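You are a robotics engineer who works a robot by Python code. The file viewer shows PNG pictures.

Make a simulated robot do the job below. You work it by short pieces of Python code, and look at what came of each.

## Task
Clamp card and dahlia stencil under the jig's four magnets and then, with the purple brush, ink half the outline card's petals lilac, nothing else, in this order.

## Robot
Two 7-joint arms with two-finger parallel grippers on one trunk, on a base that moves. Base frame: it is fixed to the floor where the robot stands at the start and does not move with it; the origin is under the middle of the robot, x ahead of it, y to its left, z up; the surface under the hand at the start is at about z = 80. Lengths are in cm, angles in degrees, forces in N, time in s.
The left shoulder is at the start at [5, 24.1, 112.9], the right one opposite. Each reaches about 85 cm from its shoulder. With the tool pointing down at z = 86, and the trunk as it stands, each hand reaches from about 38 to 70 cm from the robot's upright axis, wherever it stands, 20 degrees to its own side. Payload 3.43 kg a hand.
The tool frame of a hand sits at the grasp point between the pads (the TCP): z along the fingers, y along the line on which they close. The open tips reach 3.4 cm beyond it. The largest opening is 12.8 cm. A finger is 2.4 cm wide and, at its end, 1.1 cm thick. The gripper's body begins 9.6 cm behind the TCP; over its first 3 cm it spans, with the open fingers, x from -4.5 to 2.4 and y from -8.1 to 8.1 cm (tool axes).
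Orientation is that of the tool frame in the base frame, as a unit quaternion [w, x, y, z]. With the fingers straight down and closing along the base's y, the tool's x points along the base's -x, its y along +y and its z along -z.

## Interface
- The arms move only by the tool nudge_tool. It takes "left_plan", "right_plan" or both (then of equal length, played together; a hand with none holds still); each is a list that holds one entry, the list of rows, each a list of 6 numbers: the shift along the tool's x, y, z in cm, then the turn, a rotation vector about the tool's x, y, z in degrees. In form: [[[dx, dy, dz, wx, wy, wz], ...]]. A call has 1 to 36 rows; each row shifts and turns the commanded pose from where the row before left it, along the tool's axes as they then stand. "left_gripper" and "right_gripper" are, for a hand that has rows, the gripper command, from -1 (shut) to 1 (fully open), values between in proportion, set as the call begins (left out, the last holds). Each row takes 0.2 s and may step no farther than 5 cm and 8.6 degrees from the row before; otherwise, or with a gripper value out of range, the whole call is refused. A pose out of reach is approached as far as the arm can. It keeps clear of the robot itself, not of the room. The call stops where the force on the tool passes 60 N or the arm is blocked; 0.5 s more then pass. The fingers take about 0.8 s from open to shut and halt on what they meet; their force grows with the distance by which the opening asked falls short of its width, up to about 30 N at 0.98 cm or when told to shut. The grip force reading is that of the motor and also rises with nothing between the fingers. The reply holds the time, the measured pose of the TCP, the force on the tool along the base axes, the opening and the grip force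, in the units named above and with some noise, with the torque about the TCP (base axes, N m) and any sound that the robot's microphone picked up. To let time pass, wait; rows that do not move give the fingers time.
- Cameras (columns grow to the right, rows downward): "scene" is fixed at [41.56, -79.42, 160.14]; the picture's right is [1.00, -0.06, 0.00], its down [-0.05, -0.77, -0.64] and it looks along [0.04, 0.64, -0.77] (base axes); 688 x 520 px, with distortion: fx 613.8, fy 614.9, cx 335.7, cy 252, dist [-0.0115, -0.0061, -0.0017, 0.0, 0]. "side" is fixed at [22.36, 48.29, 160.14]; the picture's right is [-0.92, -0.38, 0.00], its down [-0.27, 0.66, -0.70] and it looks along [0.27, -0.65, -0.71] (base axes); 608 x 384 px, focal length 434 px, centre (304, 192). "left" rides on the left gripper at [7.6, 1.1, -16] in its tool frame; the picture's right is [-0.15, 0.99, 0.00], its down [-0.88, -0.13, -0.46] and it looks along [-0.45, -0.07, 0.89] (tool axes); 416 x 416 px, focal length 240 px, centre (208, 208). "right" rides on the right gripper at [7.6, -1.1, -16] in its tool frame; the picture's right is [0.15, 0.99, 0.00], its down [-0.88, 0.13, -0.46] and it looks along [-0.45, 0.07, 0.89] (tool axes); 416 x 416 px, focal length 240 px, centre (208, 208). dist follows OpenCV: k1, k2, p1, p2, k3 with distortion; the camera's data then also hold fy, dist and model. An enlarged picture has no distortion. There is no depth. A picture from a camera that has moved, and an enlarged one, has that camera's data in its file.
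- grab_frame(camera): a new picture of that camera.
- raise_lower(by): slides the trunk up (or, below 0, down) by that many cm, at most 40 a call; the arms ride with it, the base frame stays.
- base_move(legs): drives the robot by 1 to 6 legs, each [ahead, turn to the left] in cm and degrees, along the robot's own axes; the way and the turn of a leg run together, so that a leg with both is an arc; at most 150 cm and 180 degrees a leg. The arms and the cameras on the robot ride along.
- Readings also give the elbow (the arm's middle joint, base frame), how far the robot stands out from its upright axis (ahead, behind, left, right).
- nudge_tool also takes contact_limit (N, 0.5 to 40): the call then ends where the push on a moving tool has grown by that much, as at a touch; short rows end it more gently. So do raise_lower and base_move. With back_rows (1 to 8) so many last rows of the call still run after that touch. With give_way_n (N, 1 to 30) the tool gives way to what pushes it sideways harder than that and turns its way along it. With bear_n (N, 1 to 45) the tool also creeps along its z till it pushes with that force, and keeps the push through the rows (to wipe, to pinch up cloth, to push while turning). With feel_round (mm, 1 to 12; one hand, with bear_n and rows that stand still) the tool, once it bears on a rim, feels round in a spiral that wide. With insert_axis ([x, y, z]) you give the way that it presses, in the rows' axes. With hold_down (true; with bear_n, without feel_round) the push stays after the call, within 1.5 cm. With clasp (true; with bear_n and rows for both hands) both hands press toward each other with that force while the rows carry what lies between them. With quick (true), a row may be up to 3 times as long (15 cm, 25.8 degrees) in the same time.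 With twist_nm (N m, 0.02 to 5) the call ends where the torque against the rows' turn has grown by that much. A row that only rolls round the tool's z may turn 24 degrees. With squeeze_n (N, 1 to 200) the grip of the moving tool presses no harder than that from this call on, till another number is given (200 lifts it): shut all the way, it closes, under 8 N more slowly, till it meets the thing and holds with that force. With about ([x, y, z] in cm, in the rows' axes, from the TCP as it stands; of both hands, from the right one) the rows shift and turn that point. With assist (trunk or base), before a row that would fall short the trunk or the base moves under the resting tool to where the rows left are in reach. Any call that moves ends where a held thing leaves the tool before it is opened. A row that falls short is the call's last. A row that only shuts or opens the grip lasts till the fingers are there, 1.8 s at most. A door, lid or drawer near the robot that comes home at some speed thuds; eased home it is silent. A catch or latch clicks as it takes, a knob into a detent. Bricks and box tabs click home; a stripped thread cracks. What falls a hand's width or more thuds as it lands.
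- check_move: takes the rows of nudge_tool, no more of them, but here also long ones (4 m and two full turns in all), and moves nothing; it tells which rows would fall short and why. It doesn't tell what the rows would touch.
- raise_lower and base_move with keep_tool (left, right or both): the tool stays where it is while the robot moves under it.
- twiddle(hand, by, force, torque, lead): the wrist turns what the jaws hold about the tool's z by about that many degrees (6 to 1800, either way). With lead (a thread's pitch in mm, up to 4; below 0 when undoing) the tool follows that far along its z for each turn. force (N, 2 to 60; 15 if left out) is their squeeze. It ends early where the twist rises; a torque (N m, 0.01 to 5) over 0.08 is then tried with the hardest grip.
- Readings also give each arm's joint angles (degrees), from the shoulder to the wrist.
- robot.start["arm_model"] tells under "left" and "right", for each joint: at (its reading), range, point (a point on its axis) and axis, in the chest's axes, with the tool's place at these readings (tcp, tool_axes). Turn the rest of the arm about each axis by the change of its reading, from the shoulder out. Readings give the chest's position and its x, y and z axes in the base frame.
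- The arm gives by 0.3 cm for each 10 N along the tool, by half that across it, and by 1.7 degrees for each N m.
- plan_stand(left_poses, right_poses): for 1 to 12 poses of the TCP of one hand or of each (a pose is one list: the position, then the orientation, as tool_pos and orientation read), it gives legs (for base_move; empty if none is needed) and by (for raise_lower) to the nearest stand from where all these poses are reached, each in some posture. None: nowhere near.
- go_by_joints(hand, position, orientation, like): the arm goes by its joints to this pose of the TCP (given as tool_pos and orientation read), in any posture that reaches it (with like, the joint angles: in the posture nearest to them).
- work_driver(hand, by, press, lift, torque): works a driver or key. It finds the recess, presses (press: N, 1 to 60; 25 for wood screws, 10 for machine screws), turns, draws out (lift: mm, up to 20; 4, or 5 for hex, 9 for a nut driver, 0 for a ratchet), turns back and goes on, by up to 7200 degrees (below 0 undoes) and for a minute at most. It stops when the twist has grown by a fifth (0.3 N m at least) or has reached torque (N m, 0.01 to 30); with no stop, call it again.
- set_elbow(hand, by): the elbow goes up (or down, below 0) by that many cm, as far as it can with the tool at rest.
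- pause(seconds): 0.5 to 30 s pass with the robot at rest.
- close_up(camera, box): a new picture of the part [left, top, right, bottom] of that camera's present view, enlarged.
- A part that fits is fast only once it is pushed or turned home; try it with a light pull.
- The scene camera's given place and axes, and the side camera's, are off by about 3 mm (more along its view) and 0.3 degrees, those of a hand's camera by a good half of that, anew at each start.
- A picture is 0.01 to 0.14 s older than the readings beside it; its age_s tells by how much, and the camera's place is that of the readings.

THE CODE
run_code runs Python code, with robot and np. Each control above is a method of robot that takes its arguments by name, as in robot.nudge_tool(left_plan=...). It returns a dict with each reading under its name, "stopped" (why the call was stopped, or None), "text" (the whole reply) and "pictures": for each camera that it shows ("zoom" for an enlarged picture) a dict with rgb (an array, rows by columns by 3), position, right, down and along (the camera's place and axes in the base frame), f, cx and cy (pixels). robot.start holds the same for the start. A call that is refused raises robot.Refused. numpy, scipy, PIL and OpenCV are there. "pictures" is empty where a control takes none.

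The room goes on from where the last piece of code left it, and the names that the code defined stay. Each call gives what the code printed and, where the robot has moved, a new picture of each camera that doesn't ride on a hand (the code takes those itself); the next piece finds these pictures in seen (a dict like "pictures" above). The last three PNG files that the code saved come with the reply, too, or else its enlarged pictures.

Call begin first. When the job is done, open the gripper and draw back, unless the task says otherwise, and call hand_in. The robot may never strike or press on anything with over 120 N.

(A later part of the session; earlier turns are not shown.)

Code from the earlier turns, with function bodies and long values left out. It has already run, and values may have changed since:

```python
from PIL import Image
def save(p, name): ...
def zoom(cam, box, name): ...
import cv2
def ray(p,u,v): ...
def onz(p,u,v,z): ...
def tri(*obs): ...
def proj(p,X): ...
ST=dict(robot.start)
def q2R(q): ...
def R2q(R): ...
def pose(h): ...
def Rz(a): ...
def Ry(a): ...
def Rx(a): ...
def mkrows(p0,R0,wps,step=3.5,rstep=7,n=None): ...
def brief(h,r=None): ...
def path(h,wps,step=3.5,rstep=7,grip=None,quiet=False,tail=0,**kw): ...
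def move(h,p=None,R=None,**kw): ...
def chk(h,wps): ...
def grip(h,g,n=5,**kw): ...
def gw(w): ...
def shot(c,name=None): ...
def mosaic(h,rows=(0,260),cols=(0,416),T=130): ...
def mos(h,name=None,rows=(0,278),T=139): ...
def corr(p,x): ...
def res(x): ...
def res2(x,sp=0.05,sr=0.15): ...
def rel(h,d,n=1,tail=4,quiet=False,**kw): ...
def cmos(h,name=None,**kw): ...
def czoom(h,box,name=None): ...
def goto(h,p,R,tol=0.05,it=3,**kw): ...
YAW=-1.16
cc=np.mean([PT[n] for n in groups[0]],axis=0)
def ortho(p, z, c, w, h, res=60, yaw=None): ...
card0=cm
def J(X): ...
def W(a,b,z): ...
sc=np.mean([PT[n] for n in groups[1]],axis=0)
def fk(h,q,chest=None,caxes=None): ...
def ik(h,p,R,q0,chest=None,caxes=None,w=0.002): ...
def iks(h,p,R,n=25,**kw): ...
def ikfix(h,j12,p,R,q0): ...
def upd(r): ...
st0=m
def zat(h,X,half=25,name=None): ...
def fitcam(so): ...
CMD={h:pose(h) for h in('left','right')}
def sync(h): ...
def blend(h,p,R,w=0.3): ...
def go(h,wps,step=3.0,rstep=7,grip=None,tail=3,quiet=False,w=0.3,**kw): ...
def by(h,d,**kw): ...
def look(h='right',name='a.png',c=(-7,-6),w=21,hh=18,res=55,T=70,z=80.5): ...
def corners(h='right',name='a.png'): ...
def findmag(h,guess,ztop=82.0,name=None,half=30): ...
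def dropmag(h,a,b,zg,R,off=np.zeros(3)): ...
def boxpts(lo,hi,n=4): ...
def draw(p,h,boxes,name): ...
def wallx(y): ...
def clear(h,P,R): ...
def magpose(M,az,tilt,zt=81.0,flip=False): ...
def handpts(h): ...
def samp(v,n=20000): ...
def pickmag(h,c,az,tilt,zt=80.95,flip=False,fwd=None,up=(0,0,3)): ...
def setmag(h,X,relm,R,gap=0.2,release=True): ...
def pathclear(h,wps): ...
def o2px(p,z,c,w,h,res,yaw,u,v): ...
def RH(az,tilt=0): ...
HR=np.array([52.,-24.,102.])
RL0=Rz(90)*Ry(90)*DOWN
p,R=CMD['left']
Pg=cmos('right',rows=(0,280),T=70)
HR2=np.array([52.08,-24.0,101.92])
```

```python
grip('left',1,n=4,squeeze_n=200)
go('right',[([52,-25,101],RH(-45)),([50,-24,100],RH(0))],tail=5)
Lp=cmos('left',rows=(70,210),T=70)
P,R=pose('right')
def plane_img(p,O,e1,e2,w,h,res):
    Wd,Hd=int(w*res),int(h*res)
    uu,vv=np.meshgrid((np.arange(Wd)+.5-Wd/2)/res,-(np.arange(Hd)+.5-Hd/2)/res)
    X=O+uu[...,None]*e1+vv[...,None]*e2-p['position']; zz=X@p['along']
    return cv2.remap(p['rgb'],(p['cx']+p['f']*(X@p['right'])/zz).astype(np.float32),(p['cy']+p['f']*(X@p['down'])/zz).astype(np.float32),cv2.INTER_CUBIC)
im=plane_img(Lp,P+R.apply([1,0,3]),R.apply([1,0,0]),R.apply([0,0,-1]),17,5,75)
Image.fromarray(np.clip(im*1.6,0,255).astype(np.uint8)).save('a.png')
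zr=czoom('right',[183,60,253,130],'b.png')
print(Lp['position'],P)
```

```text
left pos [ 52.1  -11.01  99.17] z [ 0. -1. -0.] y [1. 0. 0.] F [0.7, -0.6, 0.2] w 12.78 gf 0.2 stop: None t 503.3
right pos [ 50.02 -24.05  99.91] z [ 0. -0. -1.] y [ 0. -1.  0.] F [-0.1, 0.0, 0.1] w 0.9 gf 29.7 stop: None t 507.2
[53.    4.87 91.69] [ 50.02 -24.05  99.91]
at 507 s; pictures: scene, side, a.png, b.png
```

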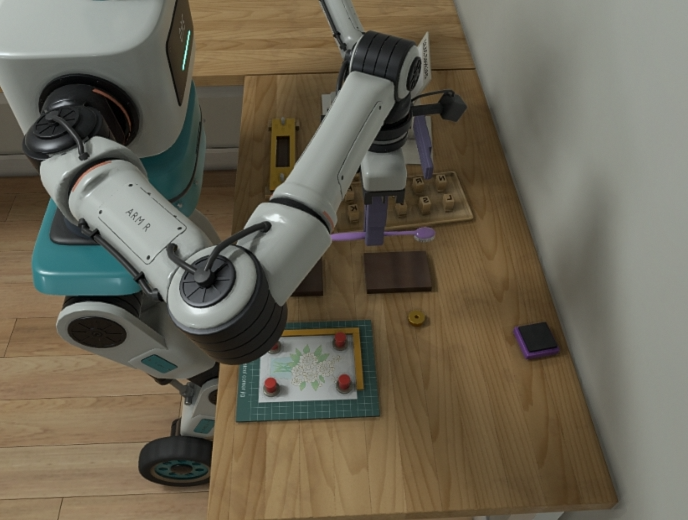

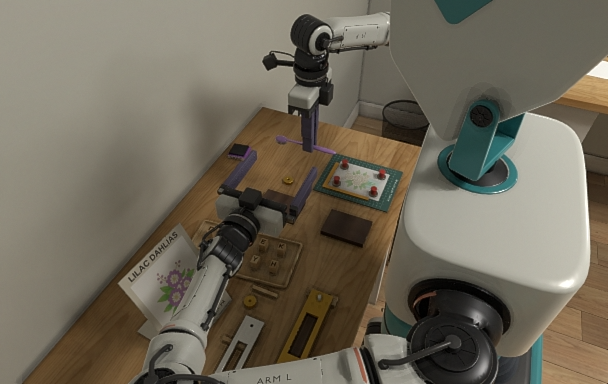

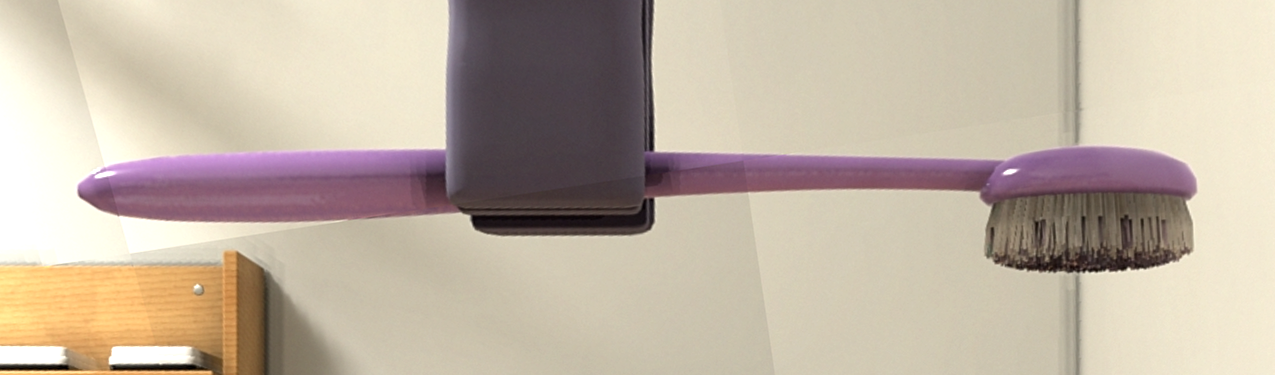

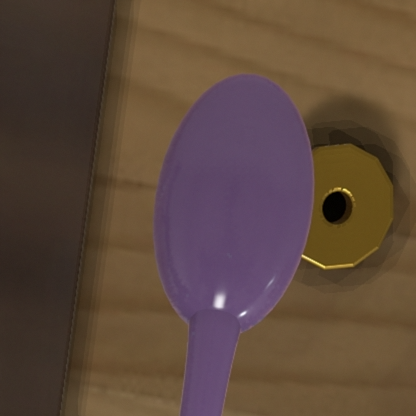

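```python
o,d=ray(zr,234,203); ot=R.inv().apply(o-P); dt=R.inv().apply(d); print('head in tool',ot+dt*(2.85-ot[2])/dt[2])
for uv in [(247,75),(215,335)]:
    o,d=ray(zr,*uv); dt=R.inv().apply(d); print(ot+dt*(3.0-ot[2])/dt[2])
HB_=np.array([7.1,0.0,4.07])
def RB(az,toe=2.0): return RH(az)*Ry(-toe)
print(RB(0).apply([1,0,0]))
def hp(X,R): return (np.array(X,float)-R.apply(HB_),R)
def headpos(): 
    P,R=CMD['right']; return P+R.apply(HB_)
Rp=RB(40)
PADC=np.array([74.3,-32.5,82.15])
print(clear('right',*hp(PADC,Rp)))
chk('right',[hp(PADC+[-6,0,8],Rp),hp(PADC+[0,0,2],Rp),hp(PADC,Rp)])
go('right',[hp(PADC+[-8,0,9],Rp),hp(PADC+[0,0,2],Rp)],step=2,tail=4)
z=zat('right',PADC,half=45,name='a.png')
z=zat('side',PADC,half=18,name='b.png')
```

```text
head in tool [ 7.18 -0.06  2.85]
[ 8.52 -0.14  3.  ]
[ 5.68 -0.03  3.  ]
[ 1.    0.   -0.03]
(np.float64(38.47748002159307), np.float64(1.9629313342930743))
every row is in reach
right pos [ 68.97 -37.08  88.51] z [-0.03 -0.02 -1.  ] y [ 0.64 -0.77  0.  ] F [0.1, 0.5, -0.4] w 0.9 gf 29.8 stop: None t 511.1
at 511 s; pictures: scene, side, a.png, b.png
```

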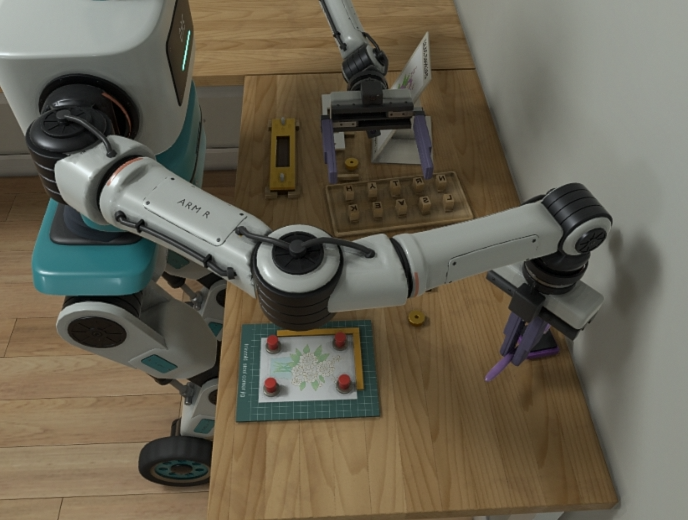

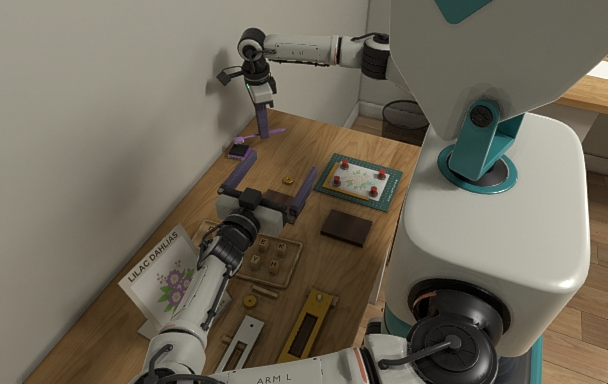

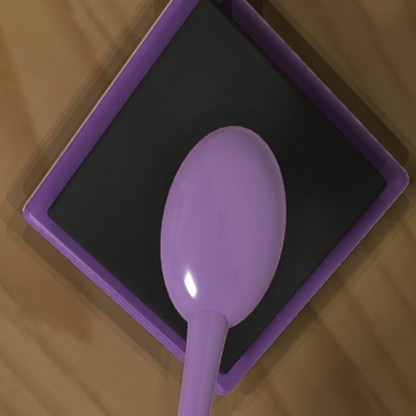

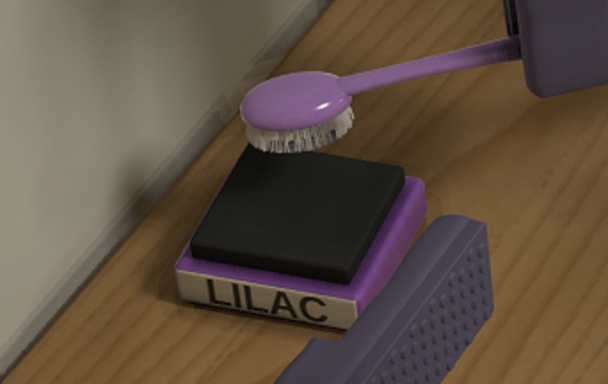

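```python
HB_=np.array([7.13,-0.07,4.07])
PADC=np.array([74.42,-32.4,82.15])
def headpix():
    z=robot.close_up(camera='right',box=[183,60,253,130])['pictures']['zoom']
    return z
go('right',hp(PADC+[0,0,0.35],Rp),step=0.4,tail=5)
for i in range(10):
    r=by('right',[0,0,-0.1],tail=8,quiet=True,w=0.1)
    print(headpos(),r['right_mean force'],r['right_ft_torque'])
    if r['right_mean force'][2]>2.0: break
z=zat('side',PADC,half=14,name='b.png')
z=czoom('right',[183,60,253,130],'a.png')
```

```text
right pos [ 69.13 -37.03  86.92] z [-0.03 -0.02 -1.  ] y [ 0.64 -0.77  0.  ] F [0.4, 0.0, 0.6] w 0.9 gf 29.6 stop: None t 513.2
[ 74.44 -32.45  82.42] [-0.12, -0.16, 0.05] [0.01, -0.01, -0.02]
[ 74.43 -32.46  82.32] [-0.22, -0.06, -0.14] [0.0, -0.01, -0.05]
[ 74.43 -32.47  82.22] [0.05, -0.26, -0.09] [0.01, 0.03, -0.02]
[ 74.44 -32.47  82.12] [-0.15, -0.06, 0.06] [-0.02, 0.02, 0.01]
[ 74.44 -32.49  82.01] [0.18, 0.14, 0.25] [-0.02, -0.02, 0.04]
[ 74.44 -32.5   81.91] [0.11, 0.02, 0.26] [0.02, 0.01, 0.0]
[ 74.44 -32.5   81.82] [-0.07, 0.23, 0.58] [0.02, -0.02, -0.03]
[ 74.44 -32.51  81.72] [-0.25, -0.16, 0.39] [0.01, -0.01, -0.02]
[ 74.43 -32.51  81.62] [0.06, -0.5, 0.29] [0.05, -0.02, -0.02]
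[ 74.43 -32.52  81.51] [-0.04, -0.11, 0.62] [0.03, -0.02, -0.01]
at 532 s; pictures: scene, side, b.png, a.png
```

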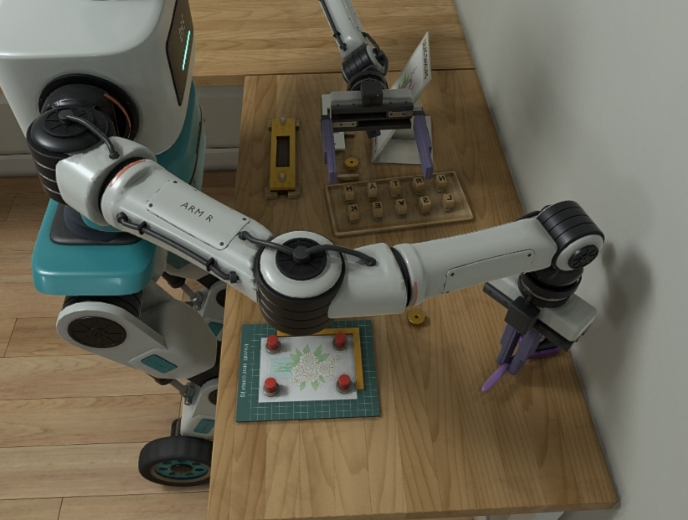

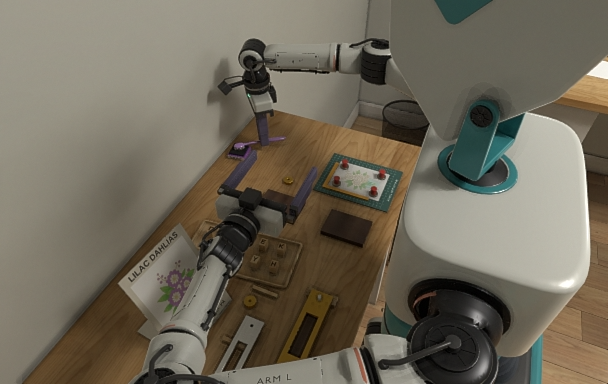

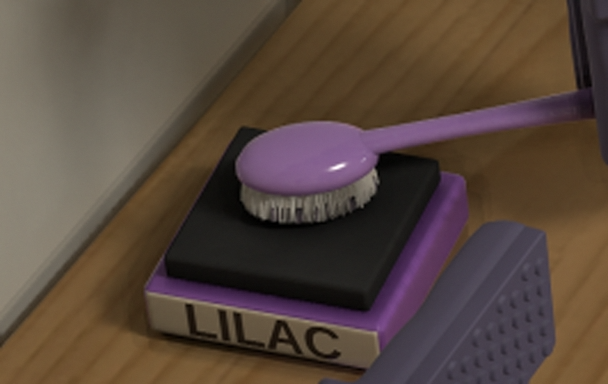

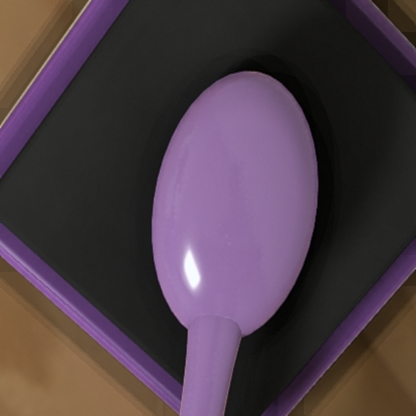

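```python
def headsize(name=None):
    z=czoom('right',[183,55,258,130],name)
    im=z['rgb'].astype(float); m=((im[...,2]>im[...,1]*1.18)&(im[...,0]>im[...,1]*1.08)&(im[...,2]>60))|(im.min(2)>170)
    m=cv2.morphologyEx(m.astype(np.uint8),cv2.MORPH_OPEN,cv2.getStructuringElement(cv2.MORPH_ELLIPSE,(71,71)))
    n,lab,st,cen=cv2.connectedComponentsWithStats(m); k=lab[210,215]
    return np.sqrt(st[k,4]/np.pi)/z['f']*100, cen[k]
print(headsize())
by('right',[0,0,2.5],step=0.5,tail=4)
print(headsize('a.png'))
z=czoom('right',[183,60,253,130],'a.png')
z=zat('side',PADC+[-2,-2,2],half=25,name='b.png')
```

```text
(np.float64(7.4340947253372685), array([218.4 , 220.91]))
right pos [ 68.95 -36.99  88.4 ] z [-0.03 -0.03 -1.  ] y [ 0.64 -0.77  0.  ] F [-0.4, -0.9, 0.2] w 0.9 gf 29.9 stop: None t 534.1
(np.float64(6.986786137199534), array([223.29, 211.87]))
at 534 s; pictures: scene, side, a.png, b.png
```

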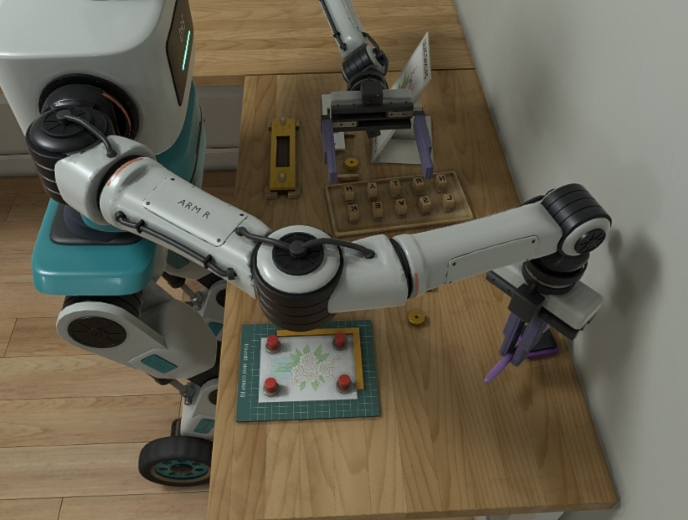

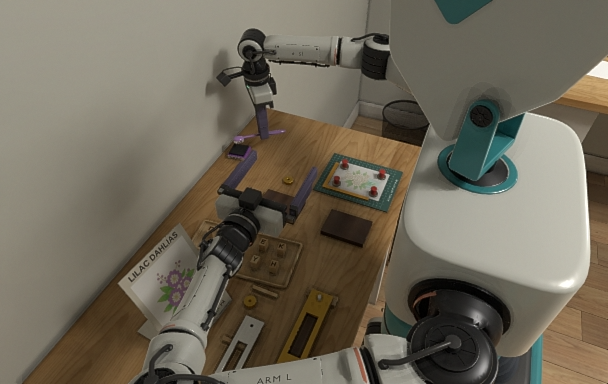

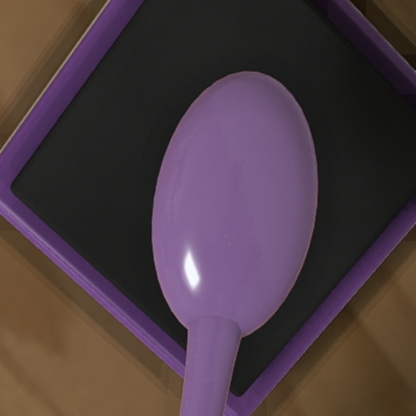

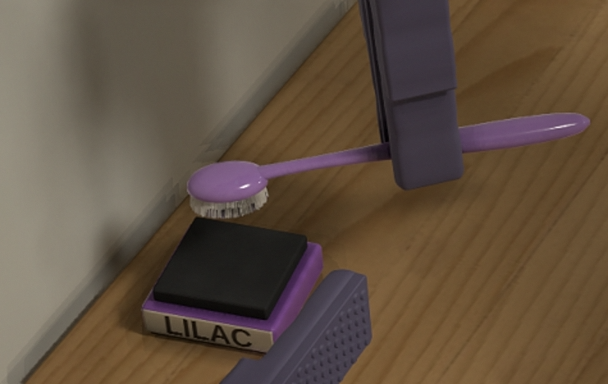

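```python
def profile(name='a.png'):
    Lp=cmos('left',rows=(70,210),T=70); P,R=pose('right')
    im=plane_img(Lp,P+R.apply([1,0,3]),R.apply([1,0,0]),R.apply([0,0,-1]),22,6,60)
    Image.fromarray(np.clip(im*1.6,0,255).astype(np.uint8)).save(name); return im
go('right',[hp(PADC+[-6,0,9],Rp),([50,-24,100],RH(0))],step=2.5,tail=5)
im=profile()
```

```text
right pos [ 49.95 -24.22 100.18] z [ 0.  0. -1.] y [ 0.01 -1.    0.  ] F [0.3, 0.3, -0.4] w 0.9 gf 30.4 stop: None t 537.6
at 538 s; pictures: scene, side, a.png
```

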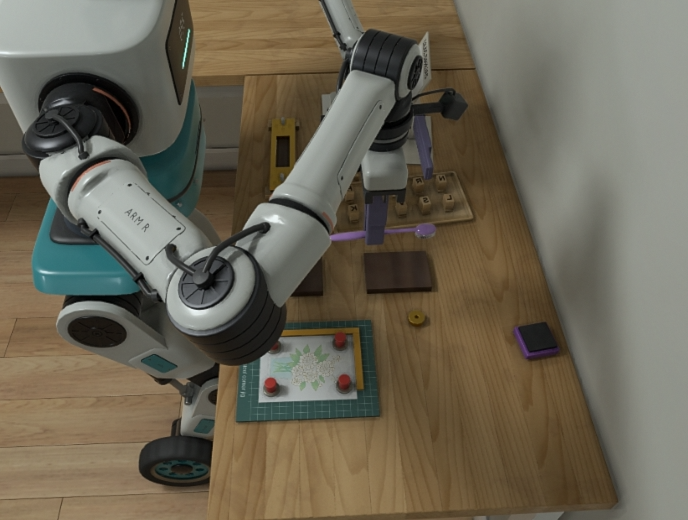

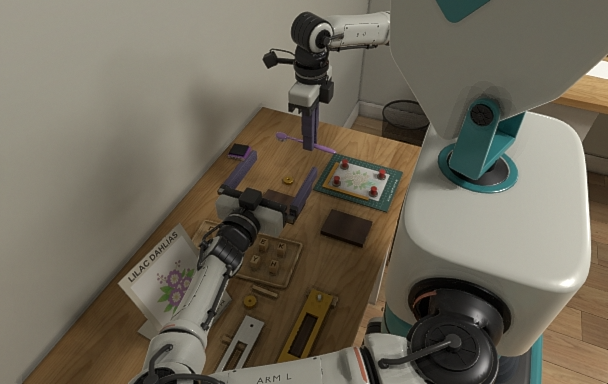

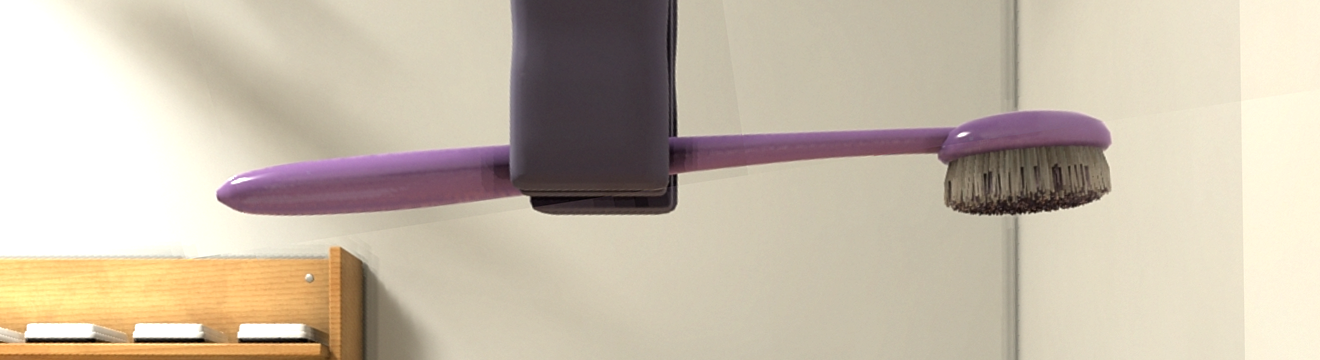

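```python
RLv=RH(-90)*Ry(-4.5)
go('right',[([52,-25,101.5],RH(-45)),([52.1,-24.2,101.9],RLv)],tail=4)
pL,RLl=CMD['left']
grip('left',gw(3.6),n=4)
r=go('left',([52.1,-18.25,99.1],RLl),step=0.8,tail=4,contact_limit=3)
zat('side',HR+[0,2,-3],half=30,name='b.png')
czoom('left',[150,110,270,230],'c.png')
if not r['stopped']:
    grip('left',-1,n=7,squeeze_n=25); print(ST['right_force'])
    if 0.8<ST['left_gripper_width']<1.4:
        grip('right',gw(3),n=5)
Pg=cmos('right',rows=(0,280),T=70)
Image.fromarray(ortho(Pg,99.1,[52,-25],17,5,res=75,yaw=-90)).save('a.png')
```

```text
right pos [ 52.11 -24.23 101.96] z [ 0.    0.08 -1.  ] y [-1. -0. -0.] F [0.1, 0.4, -0.2] w 0.9 gf 29.8 stop: None t 541.3
left pos [ 52.06 -11.04  99.14] z [ 0.   -1.   -0.01] y [1. 0. 0.] F [0.6, -0.6, -0.6] w 3.64 gf 0.0 stop: None t 543.1
left pos [ 52.1  -18.49  99.07] z [ 0. -1. -0.] y [1. 0. 0.] F [-0.4, -0.5, 0.3] w 3.64 gf 0.1 stop: None t 546.9
left pos [ 52.07 -18.49  99.07] z [-0.   -1.   -0.01] y [ 1. -0.  0.] F [-1.5, 0.4, 0.2] w 1.09 gf 20.6 stop: None t 549.3
[0.5, 0.7, -0.6]
right pos [ 52.12 -24.23 101.96] z [ 0.    0.08 -1.  ] y [-1. -0. -0.] F [-0.2, 0.5, -0.6] w 3.03 gf 0.0 stop: None t 551.1
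at 551 s; pictures: scene, side, b.png, c.png, a.png
```

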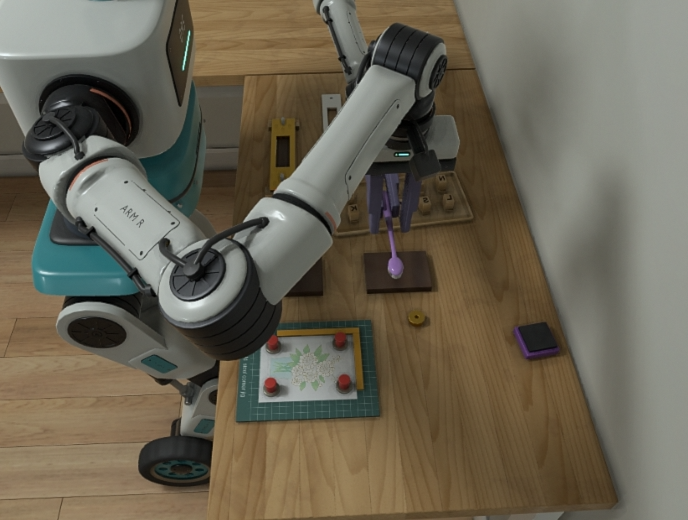

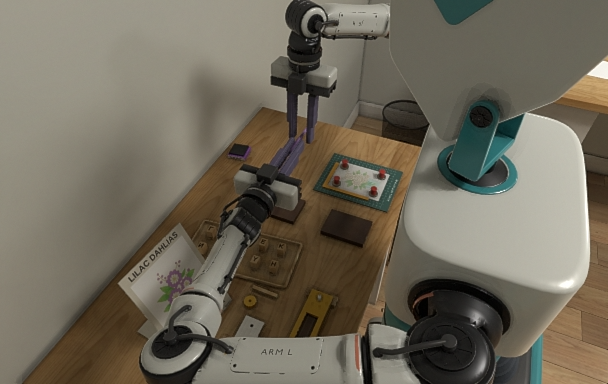

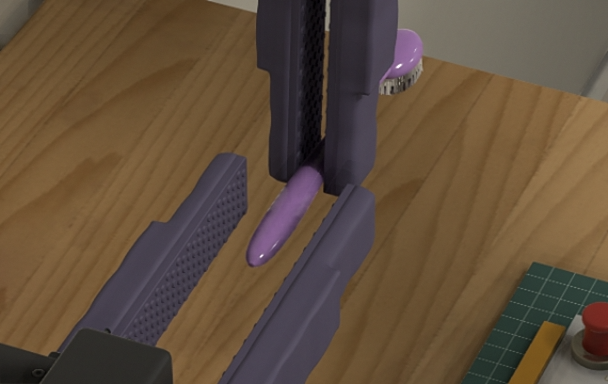

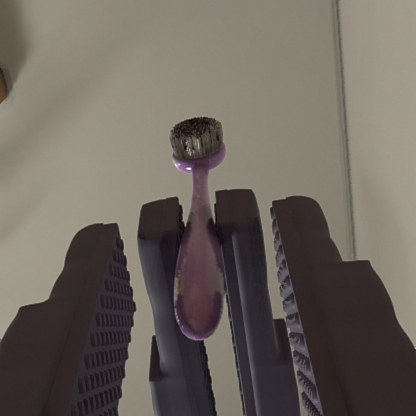

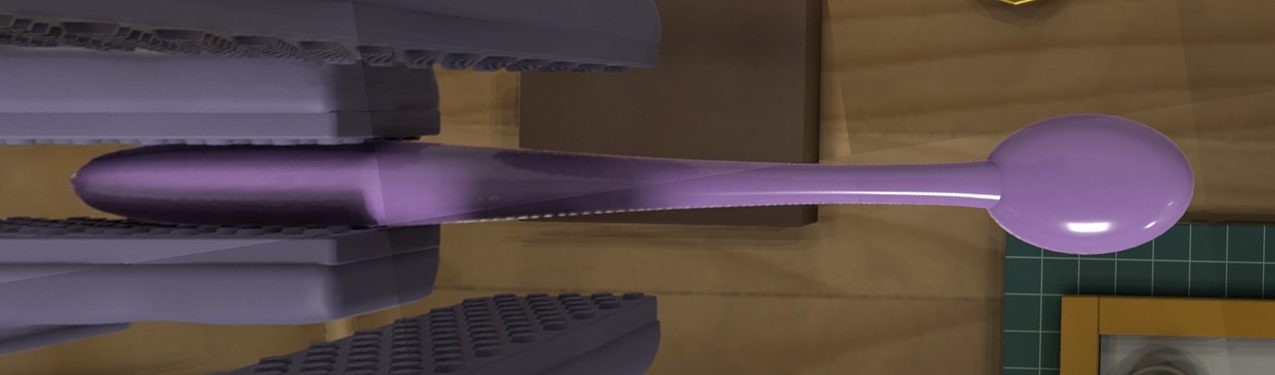

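```python
Rn=RH(-90)*Ry(10); print(Rn.apply([0,0,1]))
tipc=np.array([52.06,-27.93,98.6])
go('right',(tipc-3.4*Rn.apply([0,0,1]),Rn),step=0.6,rstep=2.5,tail=4)
czoom('right',[158,100,278,220],'b.png')
grip('right',gw(1.2),n=5)
grip('right',-1,n=7,squeeze_n=15); print(ST['left_force'])
czoom('right',[158,100,278,220],'c.png')
if 0.25<ST['right_gripper_width']<0.8:
    grip('left',gw(3.6),n=5)
    grip('right',-1,n=4,squeeze_n=200)
    by('left',[0,7.4,0],step=1.0)
    grip('left',1,n=4,squeeze_n=200)
    go('right',[([52,-26,101],RH(-45)*Ry(10)),([52,-24,100],RH(0)*Ry(10))],tail=5)
    im=profile()
```

```text
[ 0.   -0.17 -0.98]
right pos [ 51.99 -27.22 102.04] z [ 0.   -0.17 -0.99] y [-1. -0. -0.] F [-0.1, 0.9, 0.3] w 3.03 gf 0.1 stop: None t 553.2
right pos [ 51.99 -27.22 102.04] z [ 0.   -0.17 -0.99] y [-1. -0. -0.] F [0.2, -0.7, 0.4] w 1.22 gf 0.1 stop: None t 554.8
right pos [ 52.01 -27.22 102.04] z [ 0.01 -0.17 -0.99] y [-1.    0.   -0.01] F [1.7, 0.3, 0.3] w 0.56 gf 15.2 stop: None t 556.8
[-1.5, -0.4, -0.8]
left pos [ 52.08 -18.48  99.08] z [-0. -1. -0.] y [ 1. -0.  0.] F [0.6, 0.7, 0.0] w 3.58 gf 0.0 stop: None t 558.4
right pos [ 51.99 -27.22 102.03] z [ 0.   -0.17 -0.99] y [-1. -0. -0.] F [-0.4, 0.1, -0.5] w 0.45 gf 30.0 stop: None t 559.3
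left pos [ 52.27 -10.82  99.02] z [ 0. -1. -0.] y [1. 0. 0.] F [0.6, 0.0, 0.5] w 3.58 gf 0.2 stop: None t 561.6
left pos [ 52.3  -10.82  99.1 ] z [ 0. -1. -0.] y [1. 0. 0.] F [0.0, 0.3, -1.0] w 12.81 gf 0.1 stop: None t 563.8
right pos [ 52.04 -24.08 100.01] z [ 0.17  0.01 -0.98] y [ 0.   -1.   -0.01] F [0.2, 0.8, -0.2] w 0.45 gf 30.2 stop: None t 567.7
at 568 s; pictures: scene, side, b.png, c.png, a.png
```

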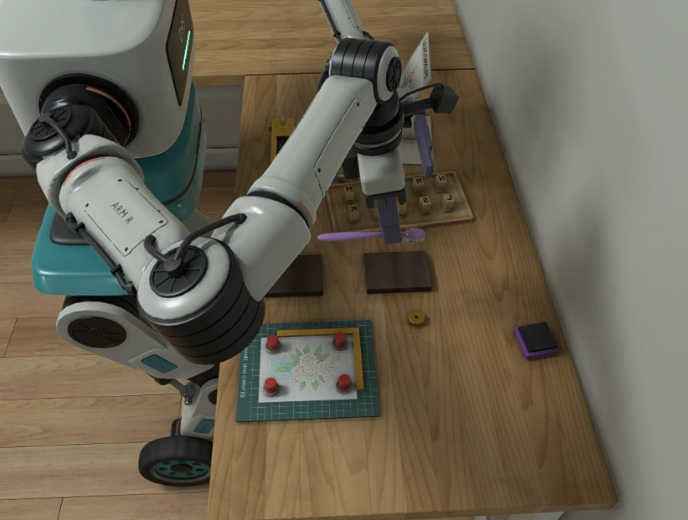

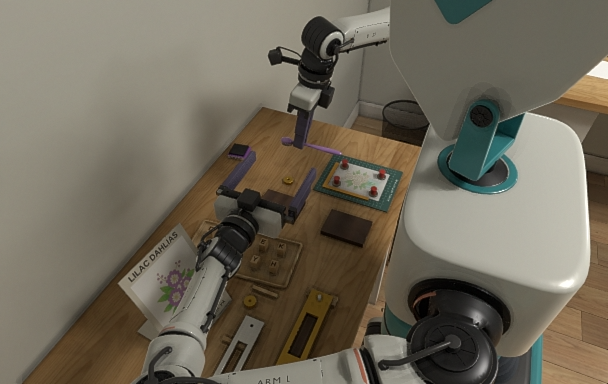

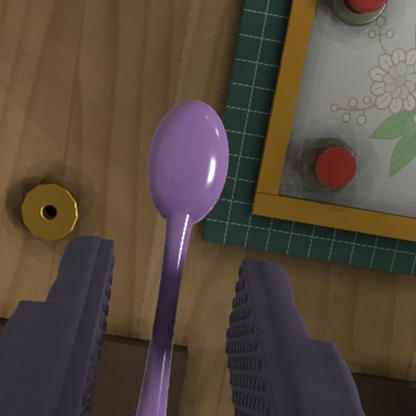

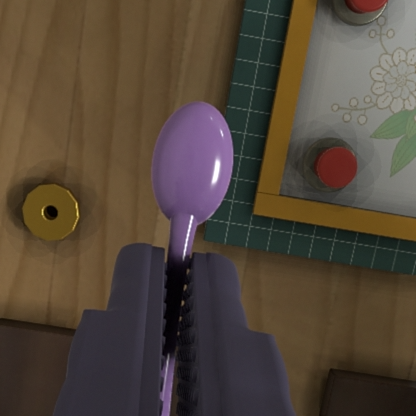

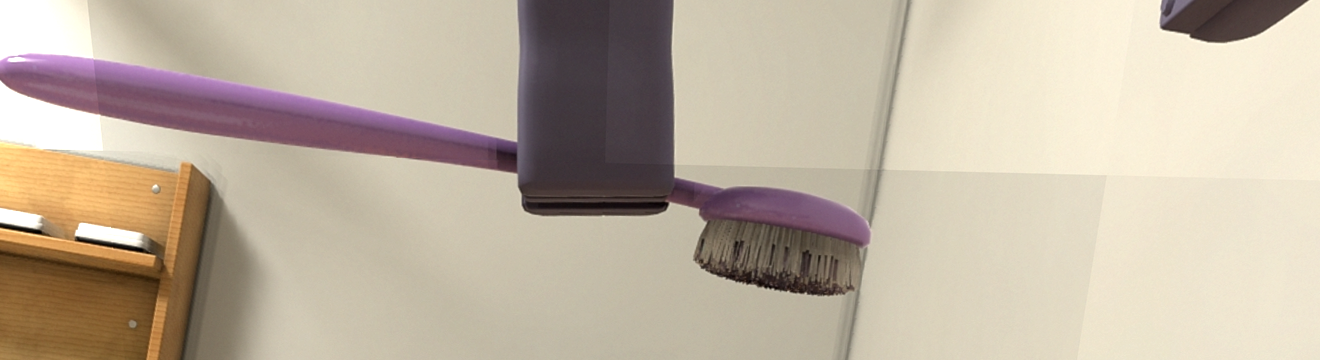

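```python
P,R=pose('right')
zr0=czoom('right',[180,110,250,180],'c.png')
def headcenter(z):
    im=z['rgb'].astype(float); m=((im[...,2]>im[...,1]*1.18)&(im[...,0]>im[...,1]*1.08)&(im[...,2]>60))|(im.min(2)>170)
    m=cv2.morphologyEx(m.astype(np.uint8),cv2.MORPH_OPEN,cv2.getStructuringElement(cv2.MORPH_ELLIPSE,(71,71)))
    n,lab,st,cen=cv2.connectedComponentsWithStats(m); k=1+np.argmin(np.linalg.norm(cen[1:]-208,axis=1)); return cen[k]+.5,np.sqrt(st[k,4]/np.pi)
hc,hs=headcenter(zr0); o,d=ray(zr0,*hc); ot=R.inv().apply(o-P); dt=R.inv().apply(d); print(hc,hs,'head in tool',ot+dt*(3.6-ot[2])/dt[2])
HB_=np.array([2.98,-0.05,4.77])
def RB(az,t=9.7): return RH(az)*Ry(t)
Rp=RB(42)
print(clear('right',*hp(PADC,Rp)))
go('right',[hp(PADC+[-8,0,9],Rp),hp(PADC+[0,0,2],Rp)],step=2,tail=3)
go('right',hp(PADC+[0,0,0.3],Rp),step=0.4,tail=5)
for i in range(7):
    r=by('right',[0,0,-0.08],tail=8,quiet=True,w=0.1)
    print(headpos(),r['right_mean force'],r['right_ft_torque'])
    if r['right_mean force'][2]>2.0: break
z=zat('side',PADC,half=14,name='b.png')
z=czoom('right',[180,110,250,180],'a.png')
```

```text
[199.73 209.13] 78.70191913321037 head in tool [ 3.24 -0.04  3.6 ]
(np.float64(38.16857848643835), np.float64(1.998971266685544))
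right pos [ 71.57 -35.04  88.35] z [ 0.12  0.11 -0.99] y [ 0.67 -0.74 -0.  ] F [0.0, 1.0, 0.5] w 0.45 gf 29.6 stop: None t 571.4
right pos [ 71.65 -34.94  86.57] z [ 0.12  0.12 -0.99] y [ 0.67 -0.74 -0.  ] F [-0.2, 0.2, -0.4] w 0.45 gf 30.0 stop: None t 573.5
[ 74.41 -32.38  82.33] [0.2, -0.11, 0.08] [-0.02, -0.02, 0.02]
[ 74.42 -32.4   82.23] [0.15, 0.33, 0.07] [0.02, 0.01, 0.06]
[ 74.42 -32.39  82.14] [-0.08, 0.07, -0.07] [-0.02, 0.0, -0.01]
[ 74.43 -32.38  82.05] [-0.03, -0.03, 0.36] [0.02, 0.02, -0.01]
[ 74.43 -32.39  81.97] [0.57, -0.15, 1.92] [0.06, -0.07, 0.0]
[ 74.44 -32.4   81.9 ] [0.32, 0.04, 2.28] [0.07, -0.08, -0.03]
at 585 s; pictures: scene, side, c.png, b.png, a.png
```

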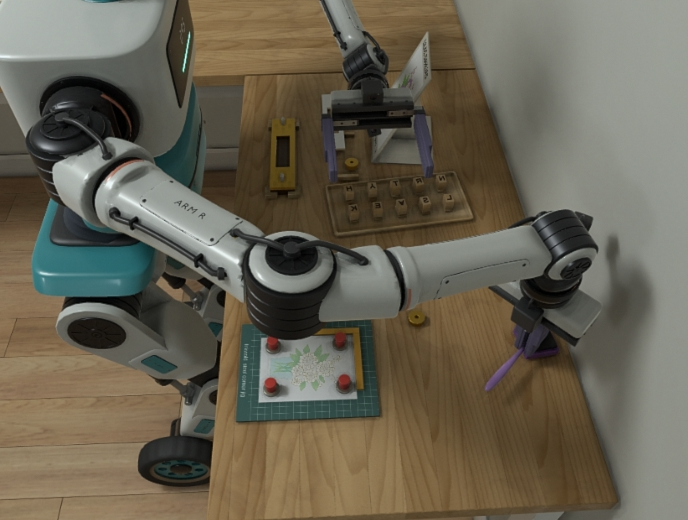

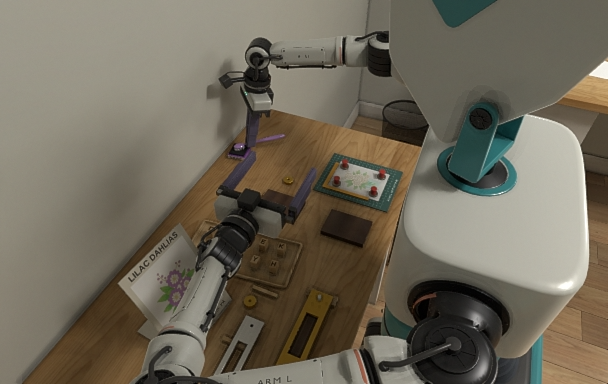

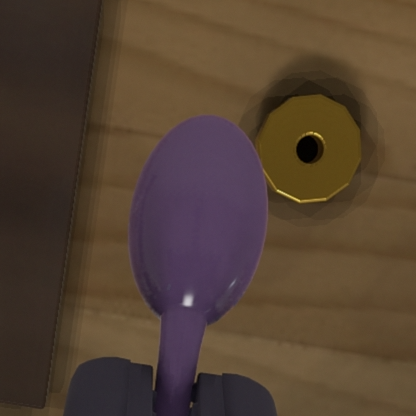

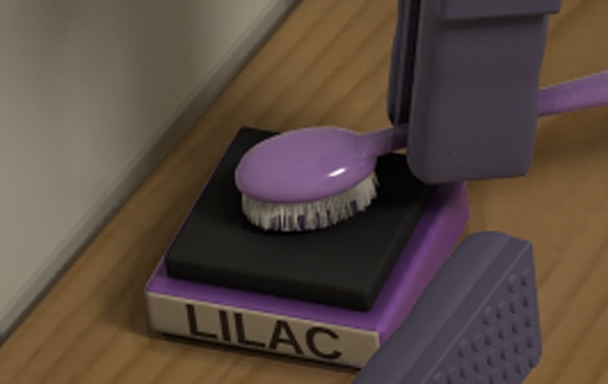

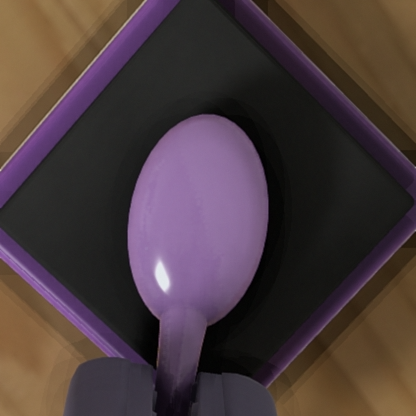

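```python
HB_=np.array([3.03,-0.04,4.72])
def dab(n=4,f=1.3):
    Rp=RB(42,TL)
    for i in range(n):
        off=np.array([[0,0,0],[0.25,0.25,0],[-0.25,0.25,0],[-0.25,-0.25,0],[0.25,-0.25,0]][i%5])
        go('right',[hp(np.r_[headpos()[:2],82.75],Rp),hp(PADC+off+[0,0,0.6],Rp),hp(PADC+off+[0,0,0.08],Rp)],step=0.3,tail=1,quiet=True)
        r=by('right',[0,0,0],tail=12,bear_n=f,quiet=True)
        print('dab',headpos(),r['right_mean force'])
    go('right',hp(PADC+[0,0,2.5],Rp),step=0.6,quiet=True)
TL=9.0
dab(4)
print(headcenter(czoom('right',[180,110,250,180])))
go('right',[hp(PADC+[-8,0,9],Rp),([52,-24,100],RH(0)*Ry(10))],step=2.5,tail=5)
im=profile()
```

```text
dab [ 74.33 -32.51  82.14] [-0.03, 0.06, 1.13]
dab [ 74.94 -31.98  82.09] [-0.03, -0.07, 1.22]
dab [ 74.15 -32.22  82.25] [-0.06, -0.06, 1.07]
dab [ 74.14 -32.48  82.08] [0.11, -0.12, 1.45]
(array([202.02, 212.92]), np.float64(81.37444661735893))
right pos [ 52.22 -24.04 100.1 ] z [ 0.17 -0.01 -0.99] y [ 0.   -1.    0.01] F [0.3, -0.5, 0.4] w 0.45 gf 29.9 stop: None t 608.0
at 608 s; pictures: scene, side, a.png
```

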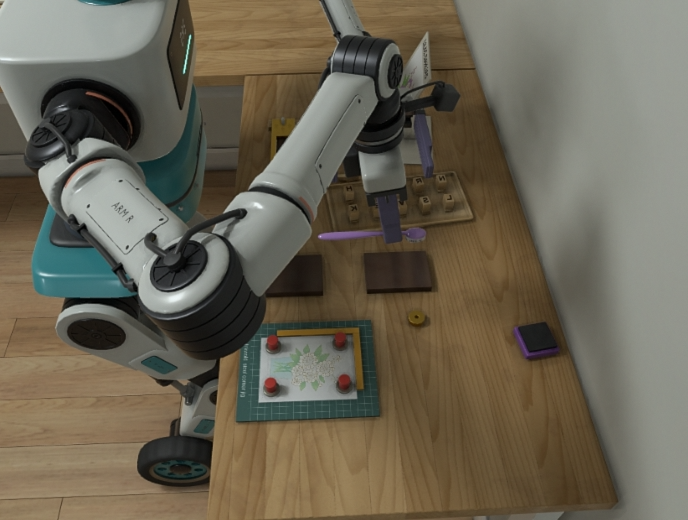

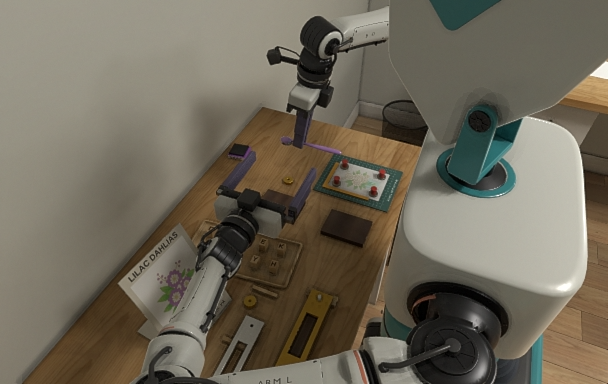

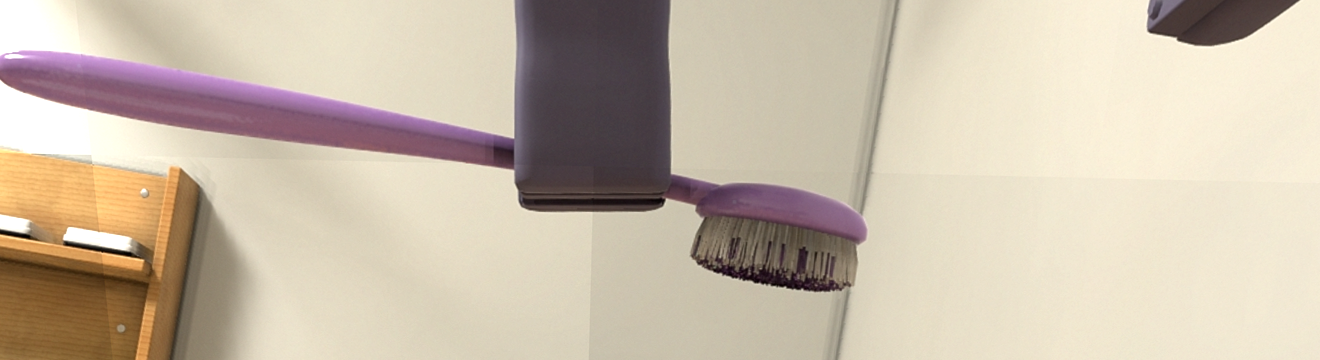

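```python
HB_=np.array([3.0,-0.04,4.77]); TL=10.0
RES=70; X0_,X1_,Y0_,Y1_=-14.5,0.6,-11.2,0.6
GW,GH=int((X1_-X0_)*RES),int((Y1_-Y0_)*RES)
gx,gy=np.meshgrid(X0_+(np.arange(GW)+.5)/RES,Y1_-(np.arange(GH)+.5)/RES)
def fromortho(im,u0,u1,v0,v1):
    return cv2.remap(im,(u1+gx/13.87*(u1-u0)-.5).astype(np.float32),(v0-gy/10.62*(v1-v0)-.5).astype(np.float32),cv2.INTER_LINEAR)
sti=fromortho(ortho(st0,81.39,sc,16,12,res=70),70.5,1043,43.5,789.5).astype(float)
cdi=fromortho(ortho(card0,81.45,cc,16,12,res=70),73.5,1044,48,791)
hole=((sti[...,2]<52)&(sti[...,0]<95)&(gx>-10)&(gx<-1.3)&(gy<-2.5)&(gy>-8.8)).astype(np.uint8)
hole=cv2.morphologyEx(hole,cv2.MORPH_OPEN,np.ones((3,3)))
FL=[(-6.8,-4.26,1.5),(-4.36,-5.66,1.42),(-6.57,-6.76,1.12),(-8.4,-5.81,0.92),(-8.49,-7.51,0.76)]
n,lab,st,cen=cv2.connectedComponentsWithStats(hole,connectivity=4)
petal=np.zeros_like(hole,bool); berry=petal.copy()
for k in range(1,n):
    x,y=gx[lab==k].mean(),gy[lab==k].mean()
    (petal if any(np.hypot(x-a,y-b)<r for a,b,r in FL) else berry)[lab==k]=True
print(n,petal.sum()/RES**2,berry.sum()/RES**2)
ov=cdi.copy(); ov[petal]=(ov[petal]*0.5+[90,40,110]); ov[berry]=(ov[berry]*0.5+[120,20,0]); Image.fromarray(ov).save('b.png')
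def viewcard(name='a.png',move=True):
    if move:
        h=headpos()
        go('right',[hp(np.r_[h[:2],max(h[2],85.0)],CMD['right'][1]),hp(W(-6.5,-12.5,85.0),RB(90+YAW,TL))],step=2,tail=5,quiet=True)
    z=zat('right',W(-6.6,-5.6,80.5),half=62)
    im=ortho(z,80.5,W((X0_+X1_)/2,(Y0_+Y1_)/2,0),GW/RES+1e-6,GH/RES+1e-6,res=RES)
    f=lambda a:cv2.GaussianBlur(np.clip((a[...,1].astype(np.float32)-a[...,2])/(a[...,1].astype(np.float32)+1),0,1),(0,0),2)
    M=np.eye(2,3,dtype=np.float32); msk=((gx>-10.6)&(gx<-3.2)&(gy<-1.1)&(gy>-9.5)).astype(np.uint8)
    try:
        _,M=cv2.findTransformECC(f(cdi),f(im),M,cv2.MOTION_AFFINE,(3,100,1e-5),msk,5)
    except cv2.error: print('no align')
    im=cv2.warpAffine(im,M,(GW,GH),flags=cv2.INTER_LINEAR|cv2.WARP_INVERSE_MAP)
    c=np.array([(-6.6-X0_)*RES,(Y1_+5.6)*RES,1]); d=(M@c-c[:2])/RES; print('card seen offset',d[0].round(2),-d[1].round(2))
    if name: Image.fromarray(cv2.resize(im[100:740,250:960],None,fx=1.6,fy=1.6,interpolation=cv2.INTER_CUBIC)).save(name)
    return im
go('right',hp(W(-6.5,-12.5,88),RB(90+YAW,TL)),step=2.5)
print(ST['right_joint angles'])
ref0=viewcard()
```

```text
59 8.740204081632653 0.6691836734693878
right pos [ 40.03 -45.42  92.32] z [ 0.    0.17 -0.99] y [ 1.   -0.02 -0.  ] F [0.8, 0.0, 0.6] w 0.45 gf 30.3 stop: None t 611.3
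[98.2, 102.0, -91.4, 116.1, -79.2, 94.0, -73.7]
card seen offset -0.07 -0.13
at 613 s; pictures: scene, side, b.png, a.png
```

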